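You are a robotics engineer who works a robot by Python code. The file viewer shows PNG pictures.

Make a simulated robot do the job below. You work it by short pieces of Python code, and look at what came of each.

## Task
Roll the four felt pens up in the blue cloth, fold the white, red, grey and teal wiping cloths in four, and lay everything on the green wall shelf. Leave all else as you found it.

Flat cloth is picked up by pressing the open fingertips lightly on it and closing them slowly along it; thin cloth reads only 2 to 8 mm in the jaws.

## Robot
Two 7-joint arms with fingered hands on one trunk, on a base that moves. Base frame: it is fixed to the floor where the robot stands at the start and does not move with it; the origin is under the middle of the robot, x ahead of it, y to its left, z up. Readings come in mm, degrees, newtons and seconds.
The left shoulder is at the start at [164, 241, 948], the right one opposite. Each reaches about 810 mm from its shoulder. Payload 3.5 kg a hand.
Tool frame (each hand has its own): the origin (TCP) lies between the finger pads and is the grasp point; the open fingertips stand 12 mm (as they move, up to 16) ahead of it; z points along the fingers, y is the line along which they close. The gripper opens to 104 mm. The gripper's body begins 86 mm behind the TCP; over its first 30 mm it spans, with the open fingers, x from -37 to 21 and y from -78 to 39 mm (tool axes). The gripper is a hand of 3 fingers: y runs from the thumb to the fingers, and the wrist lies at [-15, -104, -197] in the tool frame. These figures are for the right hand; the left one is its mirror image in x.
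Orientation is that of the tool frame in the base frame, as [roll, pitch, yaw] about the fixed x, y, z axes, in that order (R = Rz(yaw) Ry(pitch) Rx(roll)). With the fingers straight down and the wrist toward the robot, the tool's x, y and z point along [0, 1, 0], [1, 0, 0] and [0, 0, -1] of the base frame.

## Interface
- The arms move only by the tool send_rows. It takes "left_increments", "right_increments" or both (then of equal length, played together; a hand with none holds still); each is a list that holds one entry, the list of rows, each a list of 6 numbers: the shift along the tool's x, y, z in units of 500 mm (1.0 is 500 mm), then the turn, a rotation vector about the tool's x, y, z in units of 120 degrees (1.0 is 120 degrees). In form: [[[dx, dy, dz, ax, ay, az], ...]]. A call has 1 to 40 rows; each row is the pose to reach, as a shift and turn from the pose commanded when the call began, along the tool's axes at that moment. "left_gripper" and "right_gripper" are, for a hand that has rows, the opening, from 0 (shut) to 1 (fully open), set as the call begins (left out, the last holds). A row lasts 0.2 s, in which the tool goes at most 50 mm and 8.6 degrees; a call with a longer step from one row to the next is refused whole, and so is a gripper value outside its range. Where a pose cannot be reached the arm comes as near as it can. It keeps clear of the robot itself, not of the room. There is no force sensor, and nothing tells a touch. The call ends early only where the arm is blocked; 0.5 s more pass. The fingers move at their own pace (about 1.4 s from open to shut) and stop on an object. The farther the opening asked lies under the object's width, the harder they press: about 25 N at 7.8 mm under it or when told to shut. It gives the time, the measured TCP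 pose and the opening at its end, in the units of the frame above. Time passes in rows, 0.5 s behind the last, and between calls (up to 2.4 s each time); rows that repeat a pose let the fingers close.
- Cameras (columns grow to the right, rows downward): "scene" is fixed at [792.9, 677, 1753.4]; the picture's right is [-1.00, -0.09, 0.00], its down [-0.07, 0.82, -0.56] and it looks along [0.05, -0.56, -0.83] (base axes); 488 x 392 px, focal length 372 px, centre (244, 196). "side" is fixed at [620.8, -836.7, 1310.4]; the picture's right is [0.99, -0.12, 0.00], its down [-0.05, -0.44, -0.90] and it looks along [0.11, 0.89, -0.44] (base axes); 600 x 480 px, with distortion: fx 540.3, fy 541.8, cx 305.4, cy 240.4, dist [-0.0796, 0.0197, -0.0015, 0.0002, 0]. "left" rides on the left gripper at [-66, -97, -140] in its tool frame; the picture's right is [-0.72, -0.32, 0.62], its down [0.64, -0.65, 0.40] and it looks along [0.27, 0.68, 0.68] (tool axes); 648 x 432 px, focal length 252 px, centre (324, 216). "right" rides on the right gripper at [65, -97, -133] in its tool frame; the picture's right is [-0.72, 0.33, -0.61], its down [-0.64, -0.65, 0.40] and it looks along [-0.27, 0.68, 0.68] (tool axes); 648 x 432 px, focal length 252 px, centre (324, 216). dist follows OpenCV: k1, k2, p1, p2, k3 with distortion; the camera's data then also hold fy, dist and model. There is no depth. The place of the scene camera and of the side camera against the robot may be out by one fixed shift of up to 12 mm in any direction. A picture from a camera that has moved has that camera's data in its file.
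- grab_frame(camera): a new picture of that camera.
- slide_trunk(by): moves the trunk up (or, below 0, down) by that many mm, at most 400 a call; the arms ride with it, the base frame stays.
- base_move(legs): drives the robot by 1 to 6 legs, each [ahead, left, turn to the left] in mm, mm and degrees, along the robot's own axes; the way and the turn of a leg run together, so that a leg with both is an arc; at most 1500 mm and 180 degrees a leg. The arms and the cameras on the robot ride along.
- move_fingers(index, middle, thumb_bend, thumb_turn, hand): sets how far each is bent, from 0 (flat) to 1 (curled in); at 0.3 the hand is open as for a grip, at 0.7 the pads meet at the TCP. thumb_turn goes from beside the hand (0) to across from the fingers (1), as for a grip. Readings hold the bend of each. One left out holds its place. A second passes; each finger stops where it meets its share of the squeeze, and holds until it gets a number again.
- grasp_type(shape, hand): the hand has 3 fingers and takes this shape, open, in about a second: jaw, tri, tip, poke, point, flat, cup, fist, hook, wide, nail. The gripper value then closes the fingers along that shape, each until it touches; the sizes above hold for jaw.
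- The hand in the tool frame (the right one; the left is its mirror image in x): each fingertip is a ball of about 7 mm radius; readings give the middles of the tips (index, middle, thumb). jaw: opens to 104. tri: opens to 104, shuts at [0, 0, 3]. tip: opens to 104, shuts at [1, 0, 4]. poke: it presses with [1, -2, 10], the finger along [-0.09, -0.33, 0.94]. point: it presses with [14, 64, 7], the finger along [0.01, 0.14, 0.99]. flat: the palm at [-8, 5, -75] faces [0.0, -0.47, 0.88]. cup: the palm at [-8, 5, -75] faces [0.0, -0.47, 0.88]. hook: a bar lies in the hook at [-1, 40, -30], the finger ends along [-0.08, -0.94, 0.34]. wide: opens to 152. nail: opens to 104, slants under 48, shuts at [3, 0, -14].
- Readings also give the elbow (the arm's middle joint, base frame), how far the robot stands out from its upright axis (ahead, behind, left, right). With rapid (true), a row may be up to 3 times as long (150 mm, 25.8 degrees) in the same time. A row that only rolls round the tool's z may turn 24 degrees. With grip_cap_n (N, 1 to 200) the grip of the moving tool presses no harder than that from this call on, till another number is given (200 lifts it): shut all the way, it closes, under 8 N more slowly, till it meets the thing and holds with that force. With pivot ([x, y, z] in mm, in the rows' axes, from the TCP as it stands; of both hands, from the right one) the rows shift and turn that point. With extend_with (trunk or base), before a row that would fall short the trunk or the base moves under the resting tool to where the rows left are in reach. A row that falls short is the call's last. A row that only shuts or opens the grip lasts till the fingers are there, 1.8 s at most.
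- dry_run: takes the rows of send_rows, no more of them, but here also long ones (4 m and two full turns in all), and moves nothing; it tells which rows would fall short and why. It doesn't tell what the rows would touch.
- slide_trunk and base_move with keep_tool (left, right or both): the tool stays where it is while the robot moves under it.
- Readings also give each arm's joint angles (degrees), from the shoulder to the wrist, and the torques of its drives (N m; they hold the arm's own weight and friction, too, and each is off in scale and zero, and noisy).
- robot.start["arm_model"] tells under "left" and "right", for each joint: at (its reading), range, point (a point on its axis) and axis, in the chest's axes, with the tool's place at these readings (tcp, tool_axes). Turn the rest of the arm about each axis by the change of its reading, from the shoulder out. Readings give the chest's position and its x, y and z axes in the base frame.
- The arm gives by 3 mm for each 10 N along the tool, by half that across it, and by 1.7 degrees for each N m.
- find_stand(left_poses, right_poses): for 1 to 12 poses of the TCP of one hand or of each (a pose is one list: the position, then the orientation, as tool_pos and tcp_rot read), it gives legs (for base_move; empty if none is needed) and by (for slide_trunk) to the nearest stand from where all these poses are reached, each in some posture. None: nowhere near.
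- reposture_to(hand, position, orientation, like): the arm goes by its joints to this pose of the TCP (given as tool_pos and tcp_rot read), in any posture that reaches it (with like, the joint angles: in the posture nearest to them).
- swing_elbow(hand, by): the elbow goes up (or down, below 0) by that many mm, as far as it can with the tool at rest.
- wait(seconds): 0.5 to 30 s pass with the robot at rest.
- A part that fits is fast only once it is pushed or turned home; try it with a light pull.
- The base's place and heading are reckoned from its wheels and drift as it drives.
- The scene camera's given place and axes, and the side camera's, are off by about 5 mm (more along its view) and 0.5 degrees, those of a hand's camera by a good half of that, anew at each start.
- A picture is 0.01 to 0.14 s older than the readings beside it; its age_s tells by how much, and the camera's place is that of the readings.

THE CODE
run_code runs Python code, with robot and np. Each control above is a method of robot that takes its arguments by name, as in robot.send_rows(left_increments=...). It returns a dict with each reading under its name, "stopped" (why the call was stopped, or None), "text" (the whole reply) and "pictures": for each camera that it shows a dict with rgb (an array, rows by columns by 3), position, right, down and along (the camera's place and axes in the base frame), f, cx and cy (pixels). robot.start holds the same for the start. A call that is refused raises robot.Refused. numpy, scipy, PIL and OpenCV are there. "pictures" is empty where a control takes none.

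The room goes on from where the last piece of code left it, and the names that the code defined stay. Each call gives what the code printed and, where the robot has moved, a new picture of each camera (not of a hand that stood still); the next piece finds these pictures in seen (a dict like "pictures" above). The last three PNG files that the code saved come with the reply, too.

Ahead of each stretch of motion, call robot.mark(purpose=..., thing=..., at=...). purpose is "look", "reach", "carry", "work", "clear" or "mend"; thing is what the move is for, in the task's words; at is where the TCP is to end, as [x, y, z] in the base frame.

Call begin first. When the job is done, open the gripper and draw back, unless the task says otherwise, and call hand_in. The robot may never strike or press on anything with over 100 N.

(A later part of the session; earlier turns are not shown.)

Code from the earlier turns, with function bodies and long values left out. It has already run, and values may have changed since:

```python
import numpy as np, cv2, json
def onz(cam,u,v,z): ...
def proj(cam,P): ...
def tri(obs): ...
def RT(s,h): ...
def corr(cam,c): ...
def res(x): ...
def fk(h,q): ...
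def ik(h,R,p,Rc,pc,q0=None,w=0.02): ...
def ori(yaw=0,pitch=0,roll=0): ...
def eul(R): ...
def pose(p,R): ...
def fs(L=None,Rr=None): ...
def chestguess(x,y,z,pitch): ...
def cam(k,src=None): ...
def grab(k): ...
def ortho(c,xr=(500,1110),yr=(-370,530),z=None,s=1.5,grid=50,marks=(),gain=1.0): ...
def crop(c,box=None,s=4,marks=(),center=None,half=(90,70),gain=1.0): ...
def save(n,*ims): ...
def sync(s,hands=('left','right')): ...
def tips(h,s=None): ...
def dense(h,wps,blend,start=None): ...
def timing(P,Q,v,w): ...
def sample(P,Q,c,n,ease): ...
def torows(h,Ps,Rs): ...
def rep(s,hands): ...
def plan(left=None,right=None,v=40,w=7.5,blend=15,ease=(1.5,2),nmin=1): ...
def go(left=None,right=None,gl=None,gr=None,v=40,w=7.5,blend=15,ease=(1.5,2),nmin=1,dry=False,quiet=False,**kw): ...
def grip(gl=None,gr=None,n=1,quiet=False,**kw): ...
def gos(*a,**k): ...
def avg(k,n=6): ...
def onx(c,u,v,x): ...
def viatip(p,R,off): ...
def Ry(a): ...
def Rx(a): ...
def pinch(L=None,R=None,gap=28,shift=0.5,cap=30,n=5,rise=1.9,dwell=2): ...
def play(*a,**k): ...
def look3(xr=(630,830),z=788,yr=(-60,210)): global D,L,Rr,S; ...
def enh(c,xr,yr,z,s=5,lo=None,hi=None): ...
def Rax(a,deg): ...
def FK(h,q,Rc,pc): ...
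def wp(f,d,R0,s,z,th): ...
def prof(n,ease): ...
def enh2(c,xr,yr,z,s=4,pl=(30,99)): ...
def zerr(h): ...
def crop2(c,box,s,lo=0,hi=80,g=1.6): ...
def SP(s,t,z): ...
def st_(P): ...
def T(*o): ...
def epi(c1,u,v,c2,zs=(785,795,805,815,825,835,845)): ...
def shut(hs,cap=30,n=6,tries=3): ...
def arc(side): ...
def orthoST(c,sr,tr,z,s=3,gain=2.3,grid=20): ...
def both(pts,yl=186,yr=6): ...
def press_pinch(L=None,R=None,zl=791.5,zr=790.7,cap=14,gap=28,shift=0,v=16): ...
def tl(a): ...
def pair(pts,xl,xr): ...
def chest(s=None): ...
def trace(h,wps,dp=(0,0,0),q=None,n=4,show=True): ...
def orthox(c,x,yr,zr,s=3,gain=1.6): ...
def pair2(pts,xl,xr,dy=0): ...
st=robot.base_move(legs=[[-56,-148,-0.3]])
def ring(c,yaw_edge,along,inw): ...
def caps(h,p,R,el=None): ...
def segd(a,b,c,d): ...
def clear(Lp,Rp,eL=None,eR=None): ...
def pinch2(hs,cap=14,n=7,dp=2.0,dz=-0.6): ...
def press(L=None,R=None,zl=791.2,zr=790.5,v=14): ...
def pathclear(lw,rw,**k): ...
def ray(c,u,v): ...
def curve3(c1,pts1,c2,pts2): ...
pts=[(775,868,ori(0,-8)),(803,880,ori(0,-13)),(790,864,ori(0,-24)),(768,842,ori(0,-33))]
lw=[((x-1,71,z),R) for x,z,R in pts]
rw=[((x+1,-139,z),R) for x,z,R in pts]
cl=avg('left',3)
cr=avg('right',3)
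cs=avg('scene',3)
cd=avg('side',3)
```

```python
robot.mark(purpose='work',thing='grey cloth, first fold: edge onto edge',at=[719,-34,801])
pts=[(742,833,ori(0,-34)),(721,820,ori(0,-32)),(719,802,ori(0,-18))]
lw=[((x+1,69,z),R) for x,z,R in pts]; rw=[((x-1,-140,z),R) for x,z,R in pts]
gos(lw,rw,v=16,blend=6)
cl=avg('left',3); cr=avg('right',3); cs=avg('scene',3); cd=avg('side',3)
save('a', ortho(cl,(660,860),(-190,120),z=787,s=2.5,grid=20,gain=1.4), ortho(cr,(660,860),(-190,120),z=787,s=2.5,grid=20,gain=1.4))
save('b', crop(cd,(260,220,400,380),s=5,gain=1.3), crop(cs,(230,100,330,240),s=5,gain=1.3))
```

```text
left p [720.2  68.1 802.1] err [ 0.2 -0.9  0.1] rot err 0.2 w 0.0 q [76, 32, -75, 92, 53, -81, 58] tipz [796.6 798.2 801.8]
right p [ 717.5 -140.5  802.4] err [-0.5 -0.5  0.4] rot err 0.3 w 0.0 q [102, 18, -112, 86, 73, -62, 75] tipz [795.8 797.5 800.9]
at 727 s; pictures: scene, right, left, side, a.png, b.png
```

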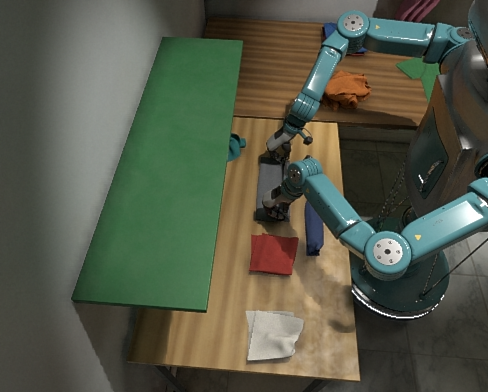

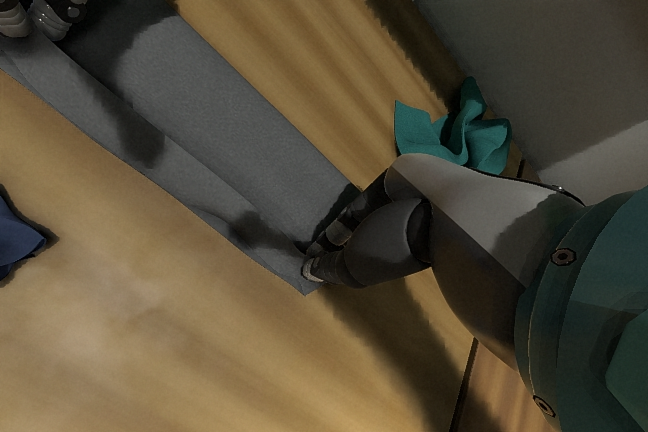

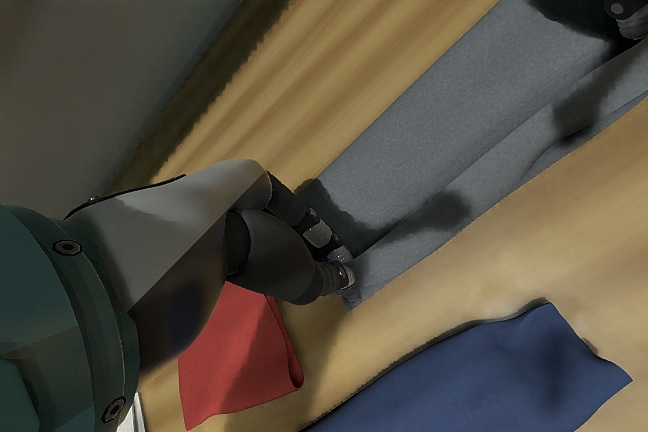

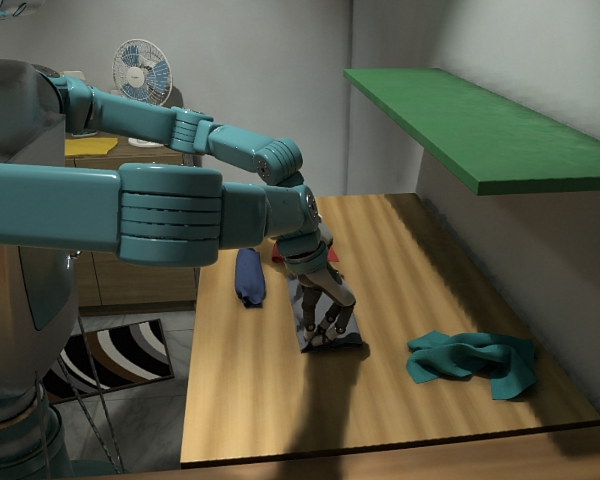

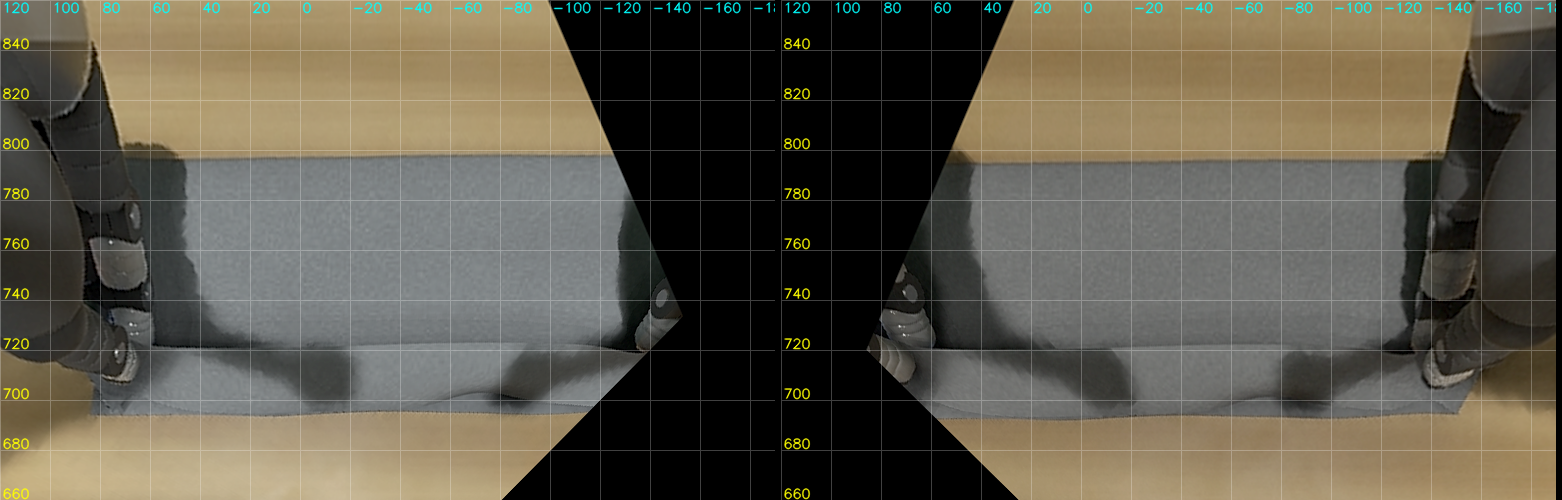

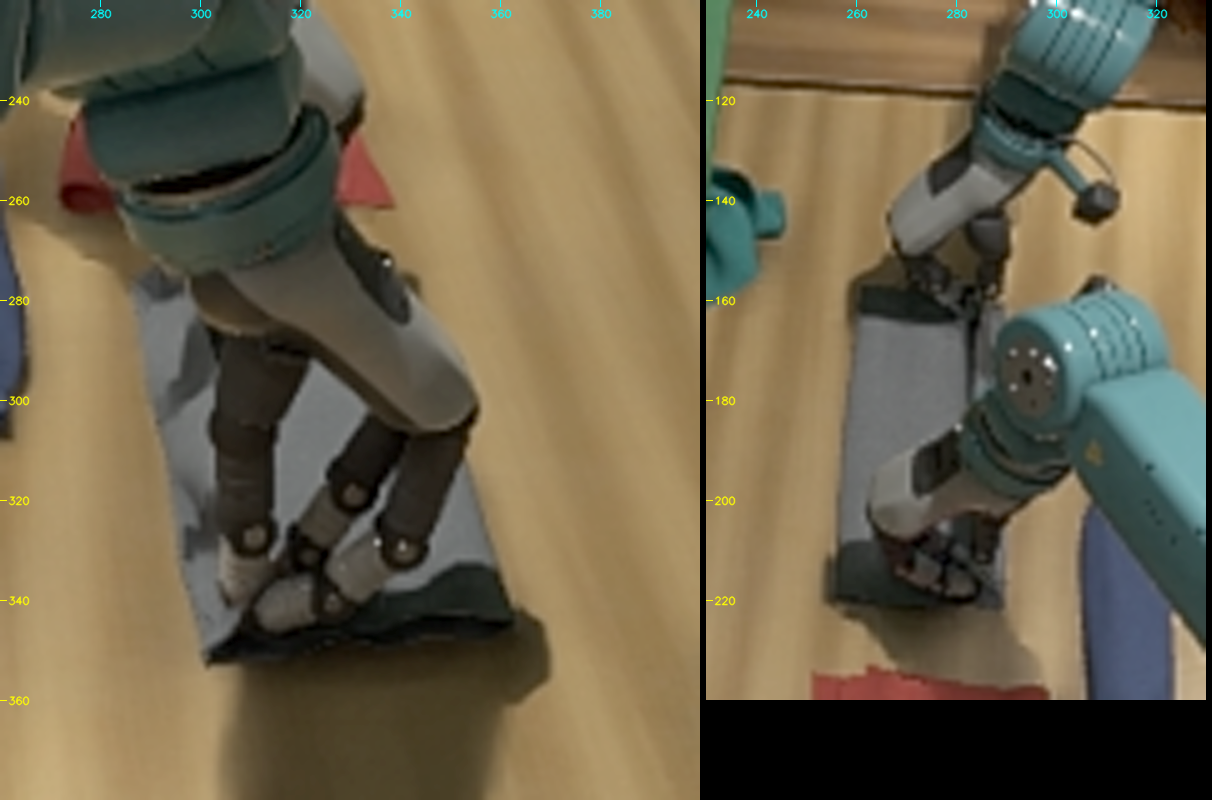

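```python
robot.mark(purpose='clear',thing='grey cloth, first fold',at=[725,-34,850])
gos([((722,69,803),ori(0,-12))],[((720,-140,803),ori(0,-12))],gl=0.36,gr=0.36,nmin=4)
gos([((724,70,825),ori(0,-6)),((735,60,862),ori(-15,0))],[((722,-141,825),ori(0,-6)),((715,-150,850),ori(20,0))],v=25)
cl=avg('left',3); cr=avg('right',3); cs=avg('scene',3); cd=avg('side',3)
save('a', ortho(cl,(660,860),(-190,120),z=787,s=2.5,grid=20,gain=1.4), ortho(cr,(660,860),(-190,120),z=787,s=2.5,grid=20,gain=1.4))
save('b', crop(cd,(260,220,400,380),s=5,gain=1.3), crop(cs,(230,100,330,240),s=5,gain=1.3))
```

```text
left p [722.1  68.2 802.8] err [ 0.1 -0.8 -0.2] rot err 0.2 w 0.0 q [75, 34, -76, 97, 46, -79, 62] tipz [797.6 799.1 801.6]
right p [ 720.1 -140.7  803. ] err [ 0.1 -0.7  0. ] rot err 0.4 w 0.0 q [102, 20, -113, 91, 64, -61, 83] tipz [796.9 798.2 800.6]
left p [734.6  59.  862.2] err [-0.4 -1.   0.2] rot err 0.3 w 0.0 q [79, 40, -76, 106, 45, -71, 53] tipz [857.7 858.8 859.3]
right p [ 715.6 -149.7  850.3] err [0.6 0.3 0.3] rot err 0.3 w 0.0 q [108, 30, -116, 107, 50, -51, 76] tipz [845.4 846.9 846.3]
at 730 s; pictures: scene, right, left, side, a.png, b.png
```

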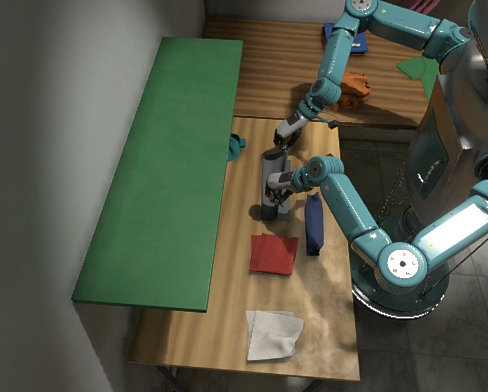

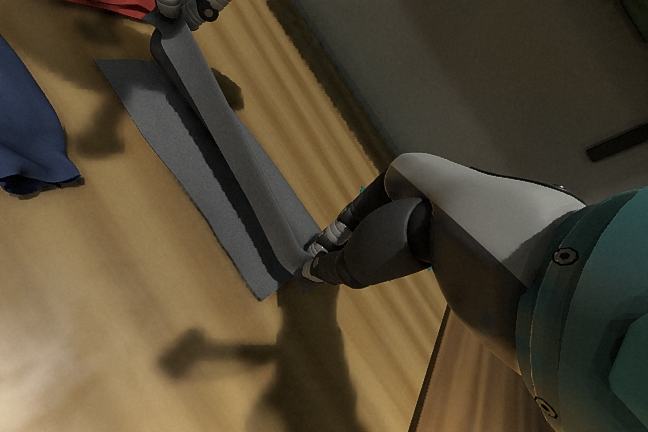

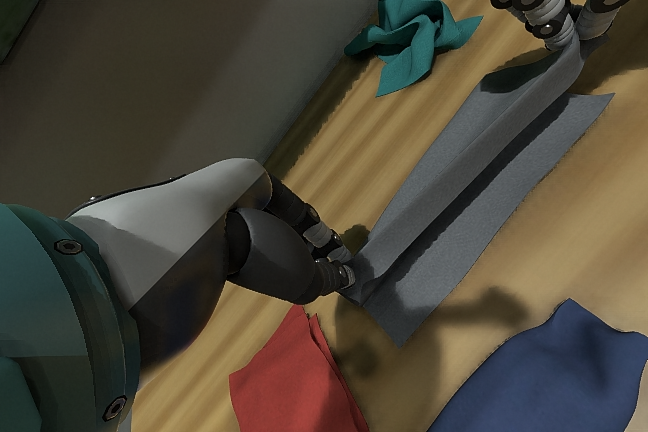

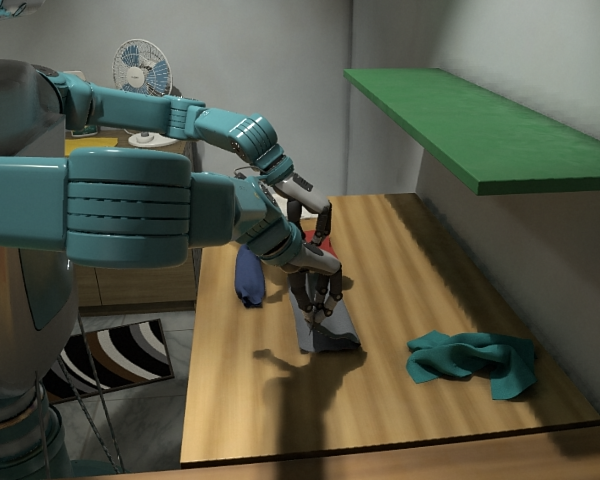

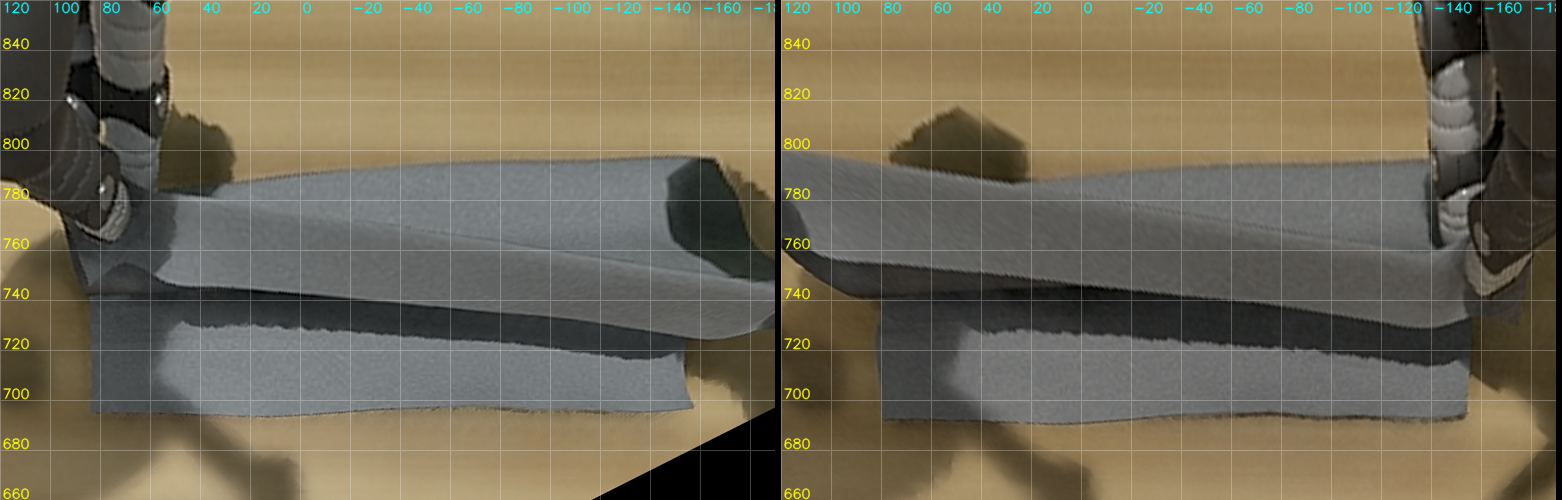

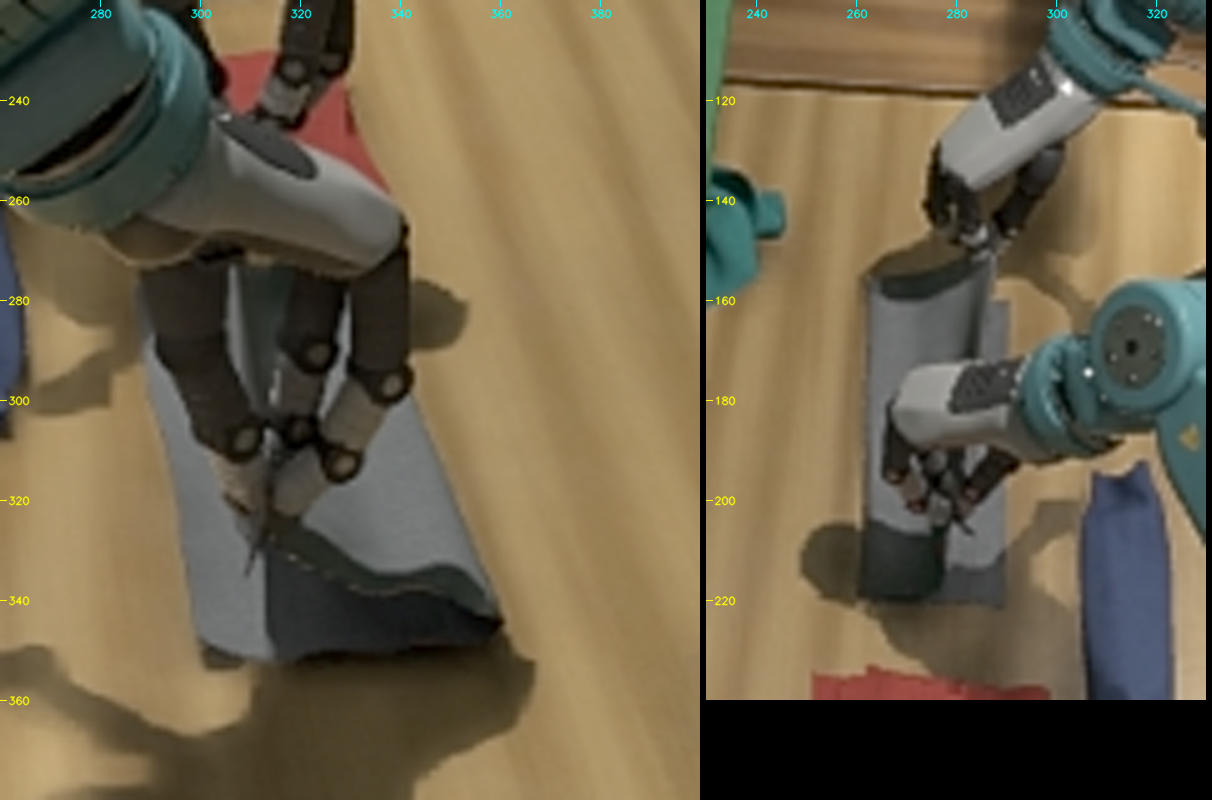

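```python
robot.mark(purpose='mend',thing='grey cloth, first fold lifted again',at=[780,-34,826])
pts=[(770,874,ori(0,-4)),(806,882,ori(0,-12)),(797,852,ori(0,-24)),(783,828,ori(0,-33))]
lw=[((x-1,70,z),R) for x,z,R in pts]; rw=[((x+1,-140,z),R) for x,z,R in pts]
print(pathclear(lw,rw,v=20))
gos(lw,rw,v=20,blend=4)
cl=avg('left',3); cr=avg('right',3); cs=avg('scene',3); cd=avg('side',3)
save('a', ortho(cl,(660,860),(-190,120),z=787,s=2.5,grid=20,gain=1.4), ortho(cr,(660,860),(-190,120),z=787,s=2.5,grid=20,gain=1.4))
save('b', crop(cd,(260,220,400,380),s=5,gain=1.3), crop(cs,(230,100,330,240),s=5,gain=1.3))
```

```text
(30, 'cam', 'cam', 6)
left p [781.2  69.5 827.8] err [-0.8 -0.5 -0.2] rot err 0.3 w 0.0 q [85, 13, -71, 47, 66, -87, 32] tipz [821.9 823.8 829.7]
right p [ 783.3 -140.3  827.9] err [-0.7 -0.3 -0.1] rot err 0.2 w 0.0 q [96, -2, -102, 31, 95, -76, 33] tipz [820.3 822.6 828.5]
at 733 s; pictures: scene, right, left, side, a.png, b.png
```

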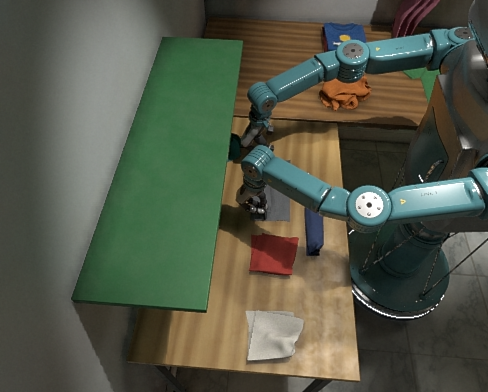

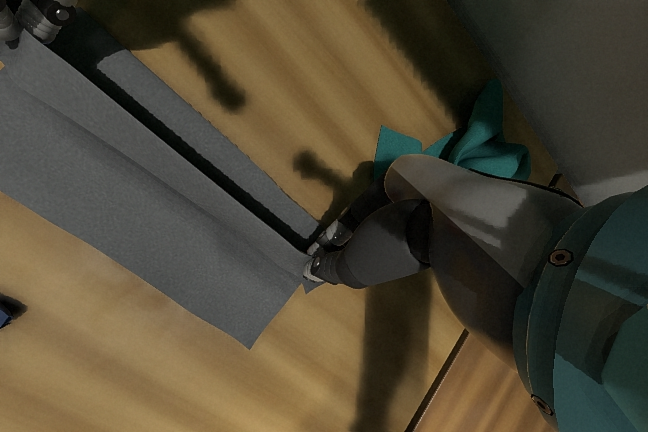

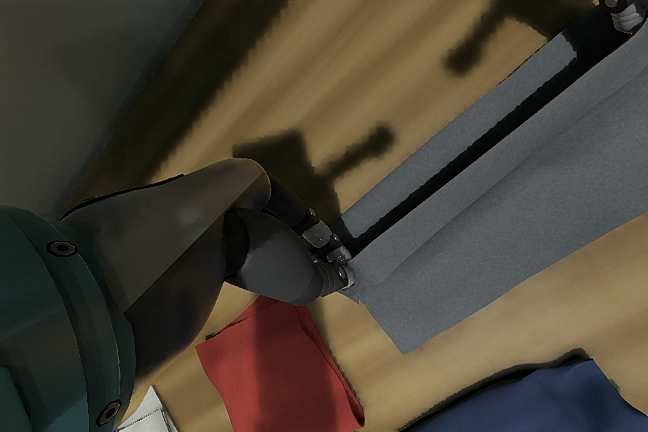

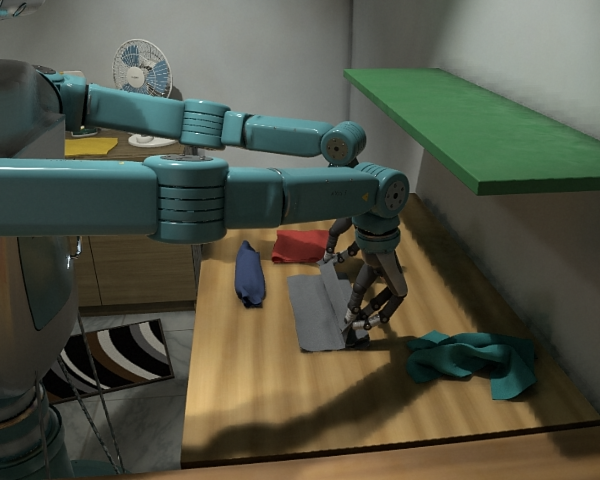

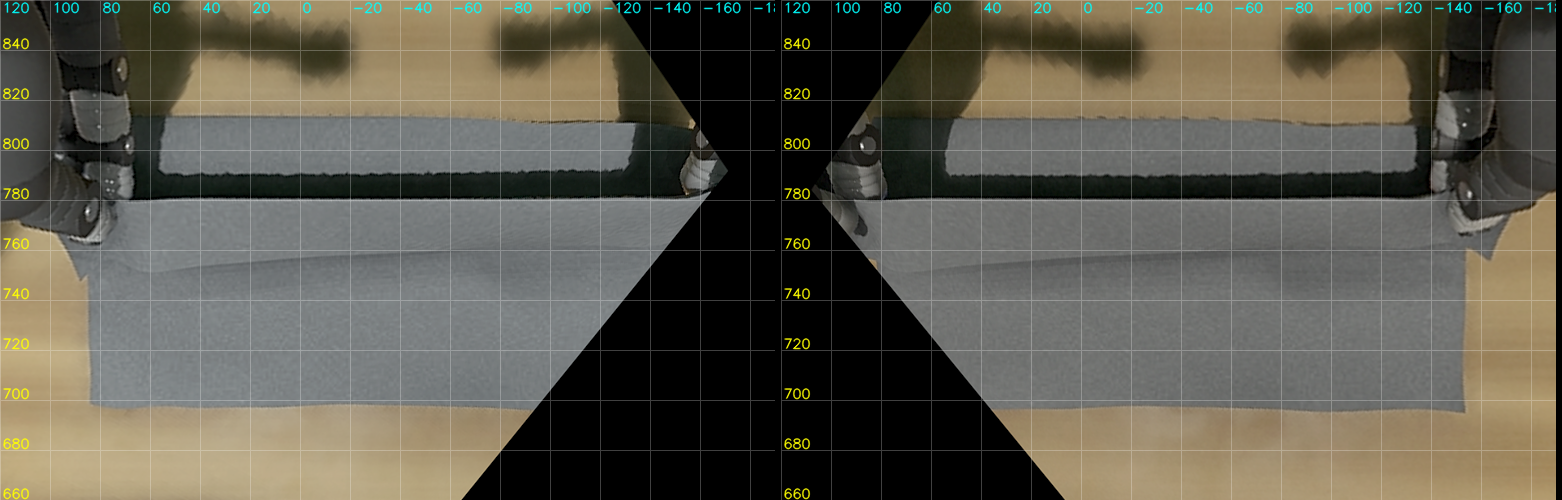

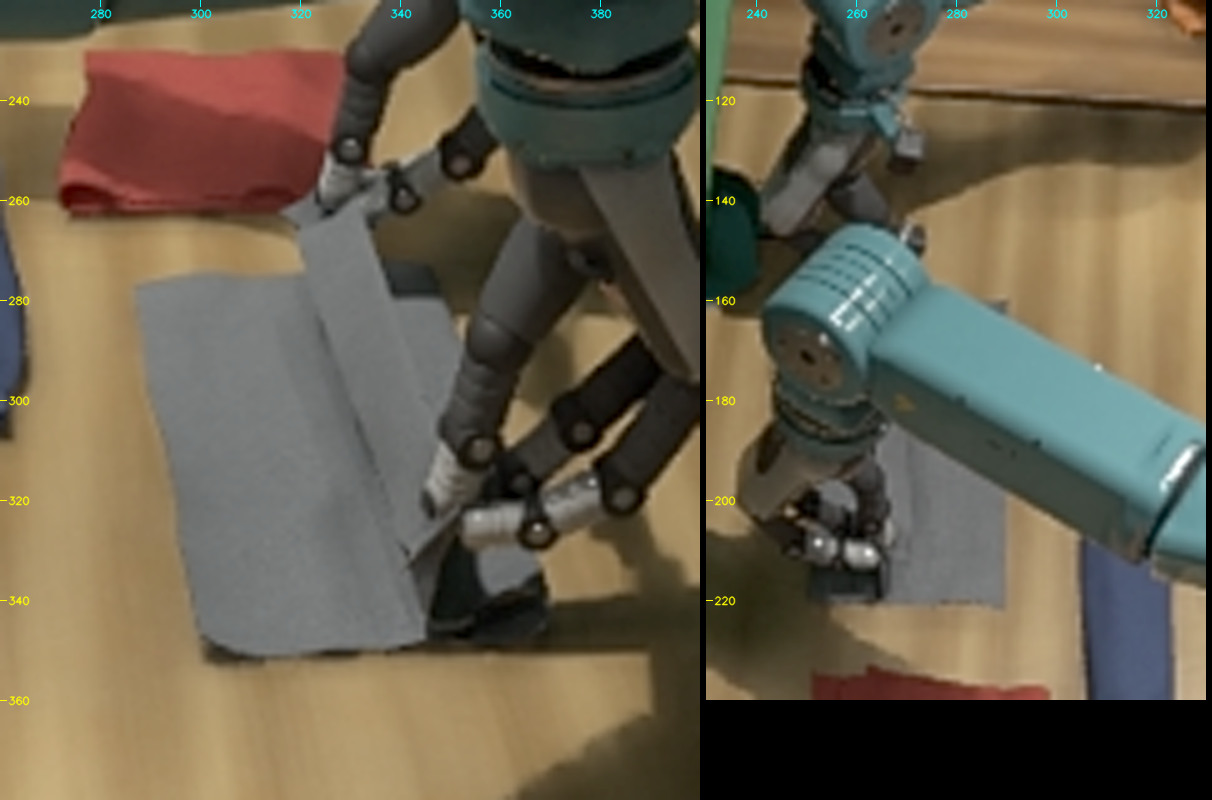

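```python
robot.mark(purpose='work',thing='grey cloth, first fold: edge onto edge',at=[727,-34,802])
pts=[(755,822,ori(0,-36)),(731,815,ori(0,-34)),(727,802,ori(0,-20))]
lw=[((x+2,69,z),R) for x,z,R in pts]; rw=[((x-2,-140,z),R) for x,z,R in pts]
gos(lw,rw,v=16,blend=5)
cl=avg('left',3); cr=avg('right',3); cs=avg('scene',3); cd=avg('side',3)
save('a', ortho(cl,(660,860),(-190,120),z=787,s=2.5,grid=20,gain=1.4), ortho(cr,(660,860),(-190,120),z=787,s=2.5,grid=20,gain=1.4))
save('b', crop(cd,(260,220,400,380),s=5,gain=1.3), crop(cs,(230,100,330,240),s=5,gain=1.3))
```

```text
left p [728.3  68.6 801.9] err [-0.7 -0.4 -0.1] rot err 0.2 w 0.0 q [77, 30, -75, 87, 55, -82, 55] tipz [796.3 798.  801.9]
right p [ 725.6 -140.8  802.3] err [ 0.6 -0.8  0.3] rot err 0.3 w 0.0 q [99, 18, -108, 81, 74, -64, 70] tipz [795.5 796.9 801. ]
at 735 s; pictures: scene, right, left, side, a.png, b.png
```

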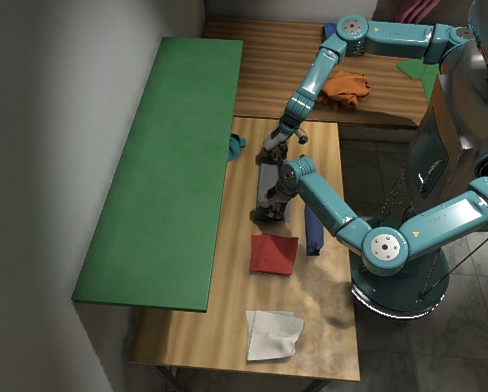

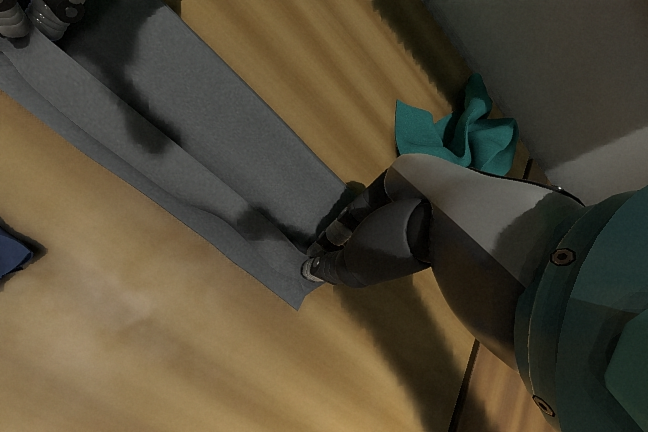

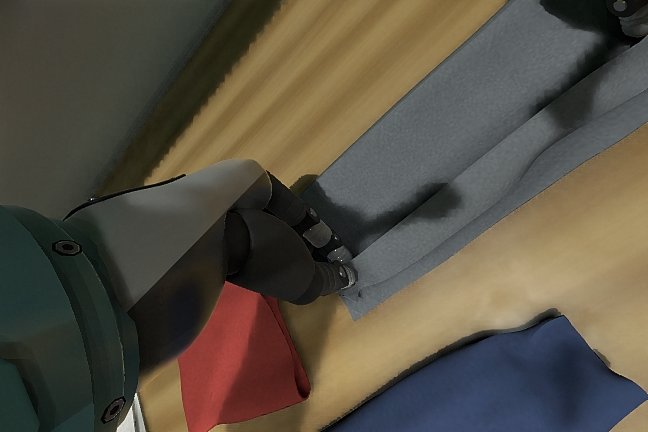

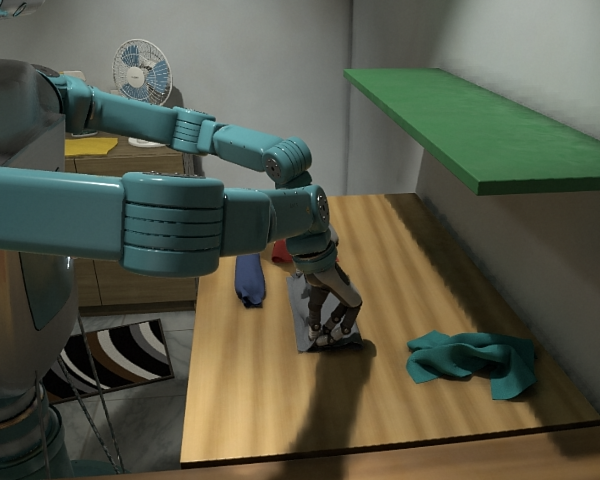

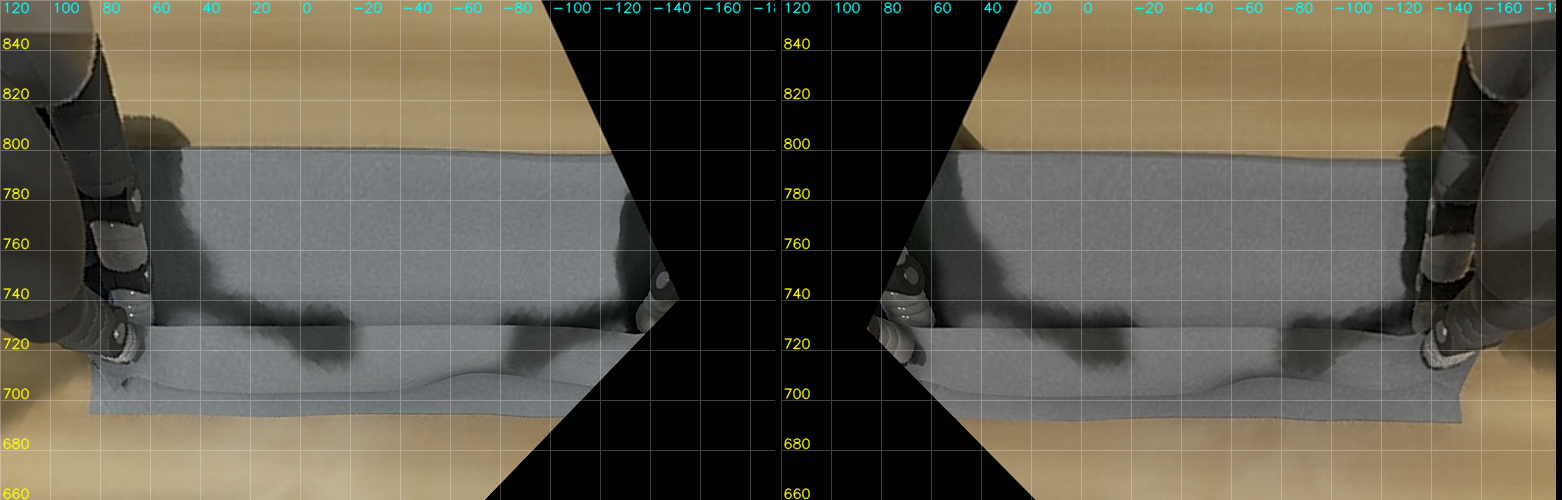

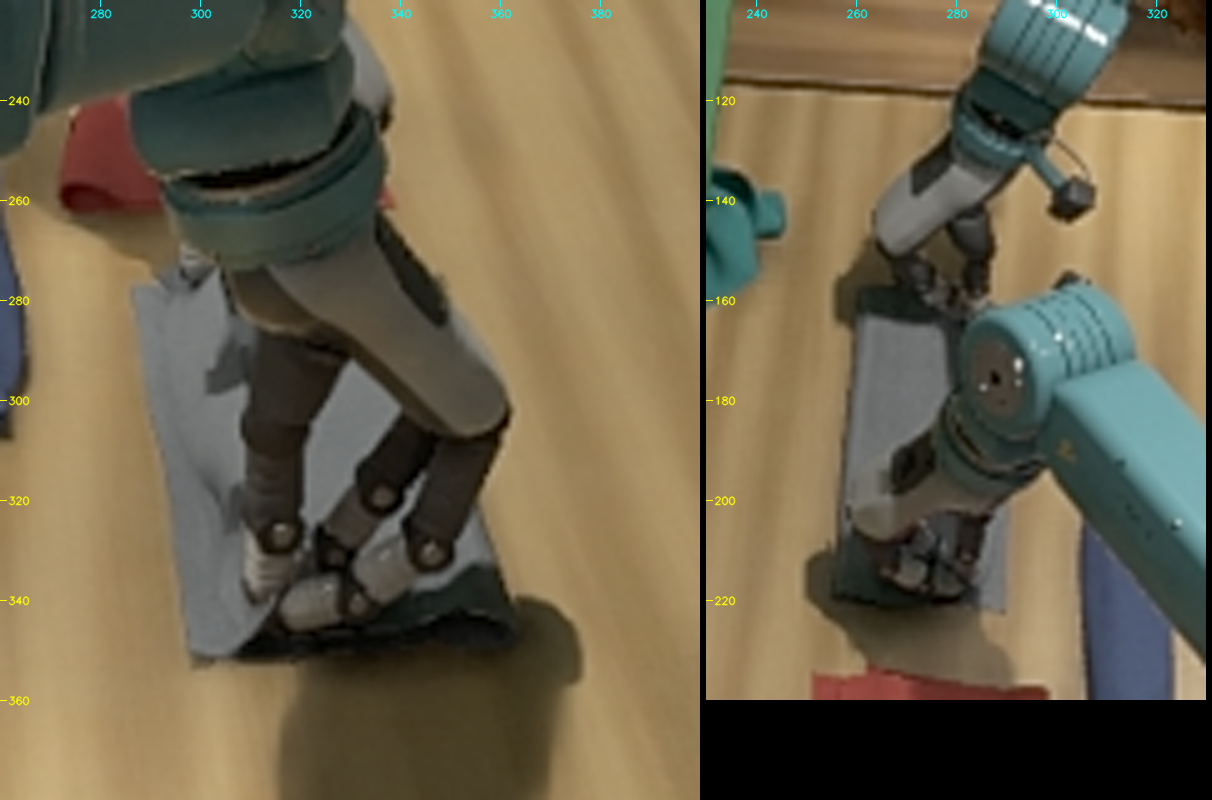

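```python
robot.mark(purpose='clear',thing='grey cloth, first fold',at=[725,-34,850])
gos([((727,69,801),ori(0,-8))],[((723,-140,801),ori(0,-8))],gl=36,gr=36,nmin=4)
assert st['left_gripper_width']>25 and st['right_gripper_width']>25
gos([((727,69,822),ori(0,-4)),((740,55,850),ori(-18,0))],[((723,-140,822),ori(0,-4)),((716,-148,845),ori(22,0))],v=25)
cl=avg('left',3); cr=avg('right',3); cs=avg('scene',3); cd=avg('side',3)
save('a', ortho(cl,(660,860),(-190,120),z=787,s=2.5,grid=20,gain=1.4), ortho(cr,(660,860),(-190,120),z=787,s=2.5,grid=20,gain=1.4))
save('b', crop(cd,(260,220,400,380),s=5,gain=1.3), crop(cs,(230,100,330,240),s=5,gain=1.3))
```

```text
left p [726.7  68.6 801.3] err [-0.3 -0.4  0.3] rot err 0.1 w 33.0 q [74, 35, -76, 99, 42, -78, 64] tipz [793.8 793.4 802.3]
right p [ 723.5 -141.   801.3] err [ 0.5 -1.   0.3] rot err 0.2 w 34.2 q [101, 20, -113, 94, 57, -62, 87] tipz [794.2 793.5 801.5]
left p [739.5  54.8 850.1] err [-0.5 -0.2  0.1] rot err 0.2 w 34.2 q [78, 39, -76, 104, 45, -67, 49] tipz [846.  845.8 847.4]
right p [ 716.  -148.3  844.9] err [ 0.  -0.3 -0.1] rot err 0.2 w 34.2 q [107, 30, -115, 106, 50, -50, 74] tipz [841.4 840.8 841.4]
at 737 s; pictures: scene, right, left, side, a.png, b.png
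```

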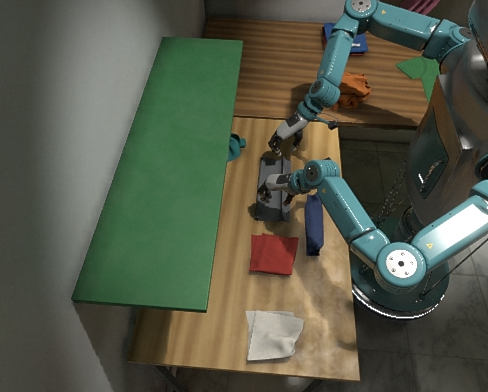

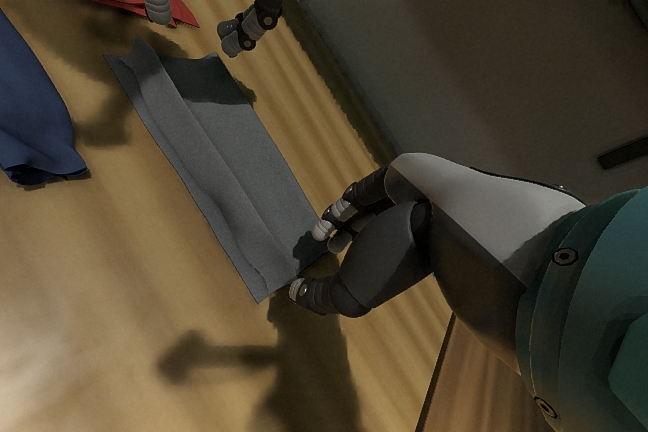

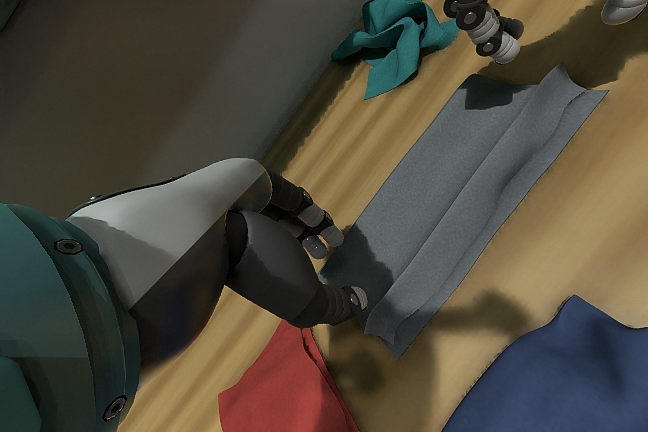

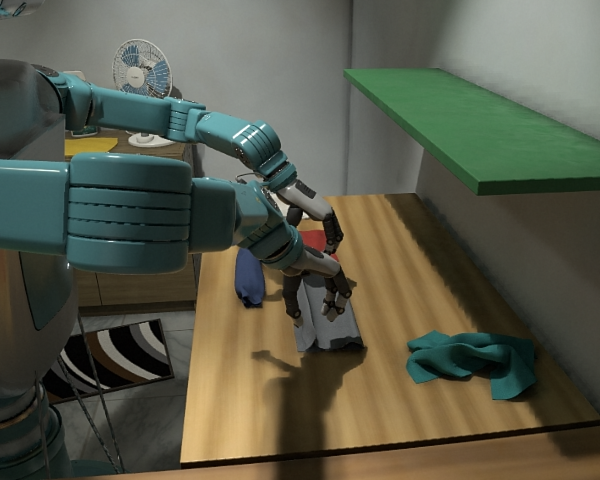

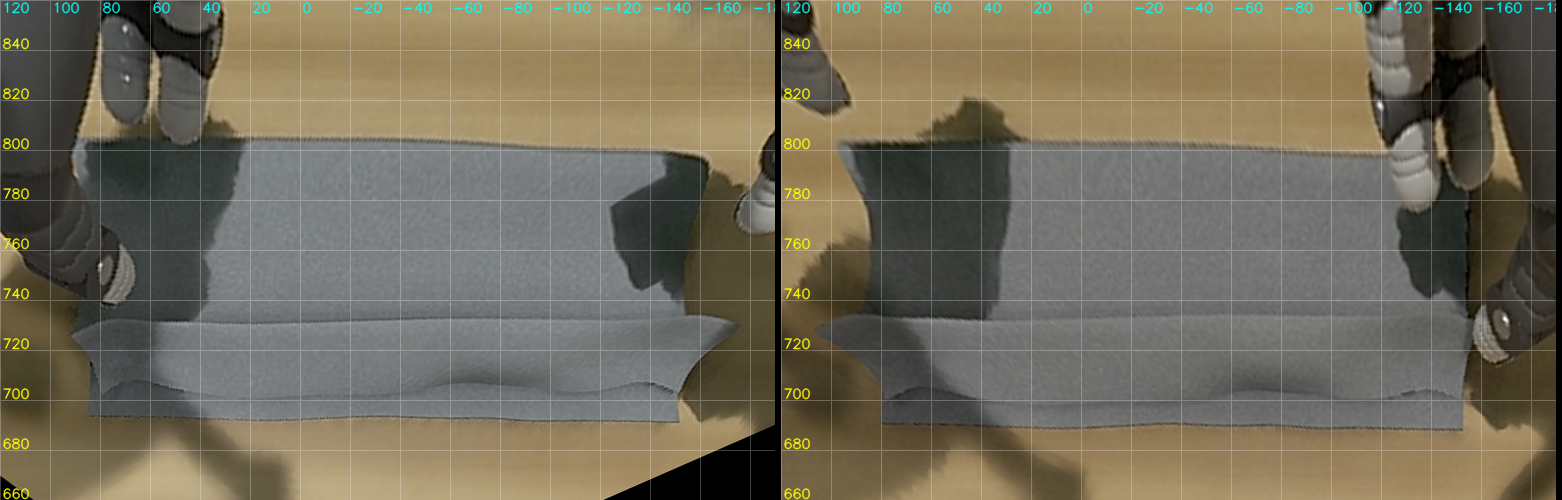

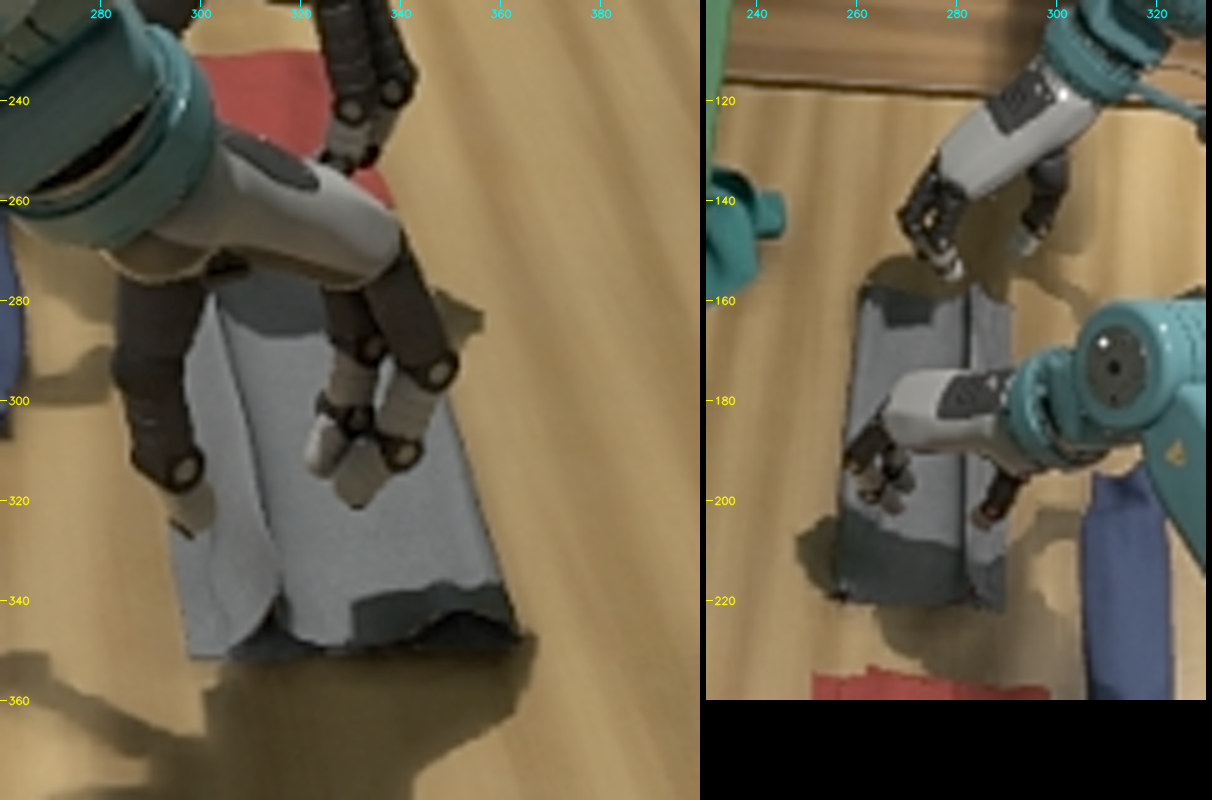

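```python
for roll in (0,3,-3,5,-5):
    R=ori(90,1,roll)
    print(roll, R[:,2].round(2), clear((np.array([783,-119,794.]),ori(-90,1)),(np.array([714,-115,794.]),R)))
print(clear((np.array([724,40,795.]),ori(-90,1)),(np.array([714,-115,794.]),ori(90,1))))
lw=[((730,45,835),ori(-65,0)),((724,40,818),ori(-90,0.8))]; rw=[((714,-125,835),ori(65,0)),((716,-115,818),ori(90,0.8))]
print(pathclear(lw,rw,v=30))
trace('left',lw+[((724,40,795),ori(-90,.8)),((783,-119,794),ori(-90,1))]); trace('right',rw+[((714,-115,794),ori(90,1)),((714,65,803),ori(90,13))])
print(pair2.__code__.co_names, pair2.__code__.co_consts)
print(pair2([(0,800,20)],783,714,4) if False else '')
```

```text
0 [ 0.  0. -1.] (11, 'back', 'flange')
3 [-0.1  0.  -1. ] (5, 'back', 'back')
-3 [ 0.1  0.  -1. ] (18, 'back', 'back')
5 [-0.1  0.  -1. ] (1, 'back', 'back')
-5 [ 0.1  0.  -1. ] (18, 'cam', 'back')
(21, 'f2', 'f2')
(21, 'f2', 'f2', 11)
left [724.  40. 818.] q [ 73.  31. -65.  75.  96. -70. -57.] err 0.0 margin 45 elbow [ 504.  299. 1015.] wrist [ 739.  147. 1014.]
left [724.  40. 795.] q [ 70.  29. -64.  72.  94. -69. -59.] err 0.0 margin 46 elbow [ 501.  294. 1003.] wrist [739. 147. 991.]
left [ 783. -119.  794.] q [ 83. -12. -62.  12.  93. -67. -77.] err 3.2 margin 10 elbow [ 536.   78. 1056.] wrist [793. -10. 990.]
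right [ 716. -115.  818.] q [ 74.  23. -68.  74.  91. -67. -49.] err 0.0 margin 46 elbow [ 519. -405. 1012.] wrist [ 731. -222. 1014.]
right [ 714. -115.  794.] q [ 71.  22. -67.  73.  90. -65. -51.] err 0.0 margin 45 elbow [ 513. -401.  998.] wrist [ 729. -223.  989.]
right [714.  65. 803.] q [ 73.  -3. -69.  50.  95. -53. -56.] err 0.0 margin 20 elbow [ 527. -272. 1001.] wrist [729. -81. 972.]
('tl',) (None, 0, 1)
at 737 s; pictures: none, as the robot has not moved
```

```python
robot.mark(purpose='reach',thing='grey cloth, ridge and end of the strip',at=[716,-115,818])
st=robot.base_move(legs=[[50,0,0]],keep_tool='both'); sync(st)
print(st['stopped'], st['robot x, y, heading'], st['left_tool_pos'], st['right_tool_pos'])
lw=[((730,45,835),ori(-65,0)),((724,42,818),ori(-90,0.8))]; rw=[((714,-125,835),ori(65,0)),((718,-115,818),ori(90,0.8,-2))]
print(pathclear(lw,rw,v=30))
gos(lw,rw,gl=56,gr=44,v=30,w=8)
cl=avg('left',3); cr=avg('right',3); cs=avg('scene',3); cd=avg('side',3)
print(tips('left'),tips('right'))
save('a', ortho(cl,(660,860),(-190,120),z=787,s=2.5,grid=20,gain=1.4), ortho(cr,(660,860),(-190,120),z=787,s=2.5,grid=20,gain=1.4))
save('b', crop(cd,(260,220,400,380),s=5,gain=1.3), crop(cs,(230,100,330,240),s=5,gain=1.3))
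```

```text
None [220.5, -70.9, -0.0] [742.3, 54.7, 850.6] [718.7, -148.4, 845.5]
(23, 'f2', 'f2', 11)
left p [724.3  41.6 818.1] err [ 0.3 -0.4  0.1] rot err 0.2 w 54.6 q [78, 41, -78, 92, 100, -60, -49] tipz [815.  814.8 814.7]
right p [ 718.5 -114.9  817.8] err [ 0.5  0.1 -0.2] rot err 0.1 w 42.0 q [99, 30, -110, 93, 112, -37, -43] tipz [813.9 814.9 814.7]
[[718.1   6.9 815. ]
 [735.1   6.4 814.8]
 [724.2  77.9 814.7]] [[ 711.9  -85.5  813.9]
 [ 729.4  -86.3  814.9]
 [ 718.2 -145.   814.7]]
at 742 s; pictures: scene, right, left, side, a.png, b.png
```

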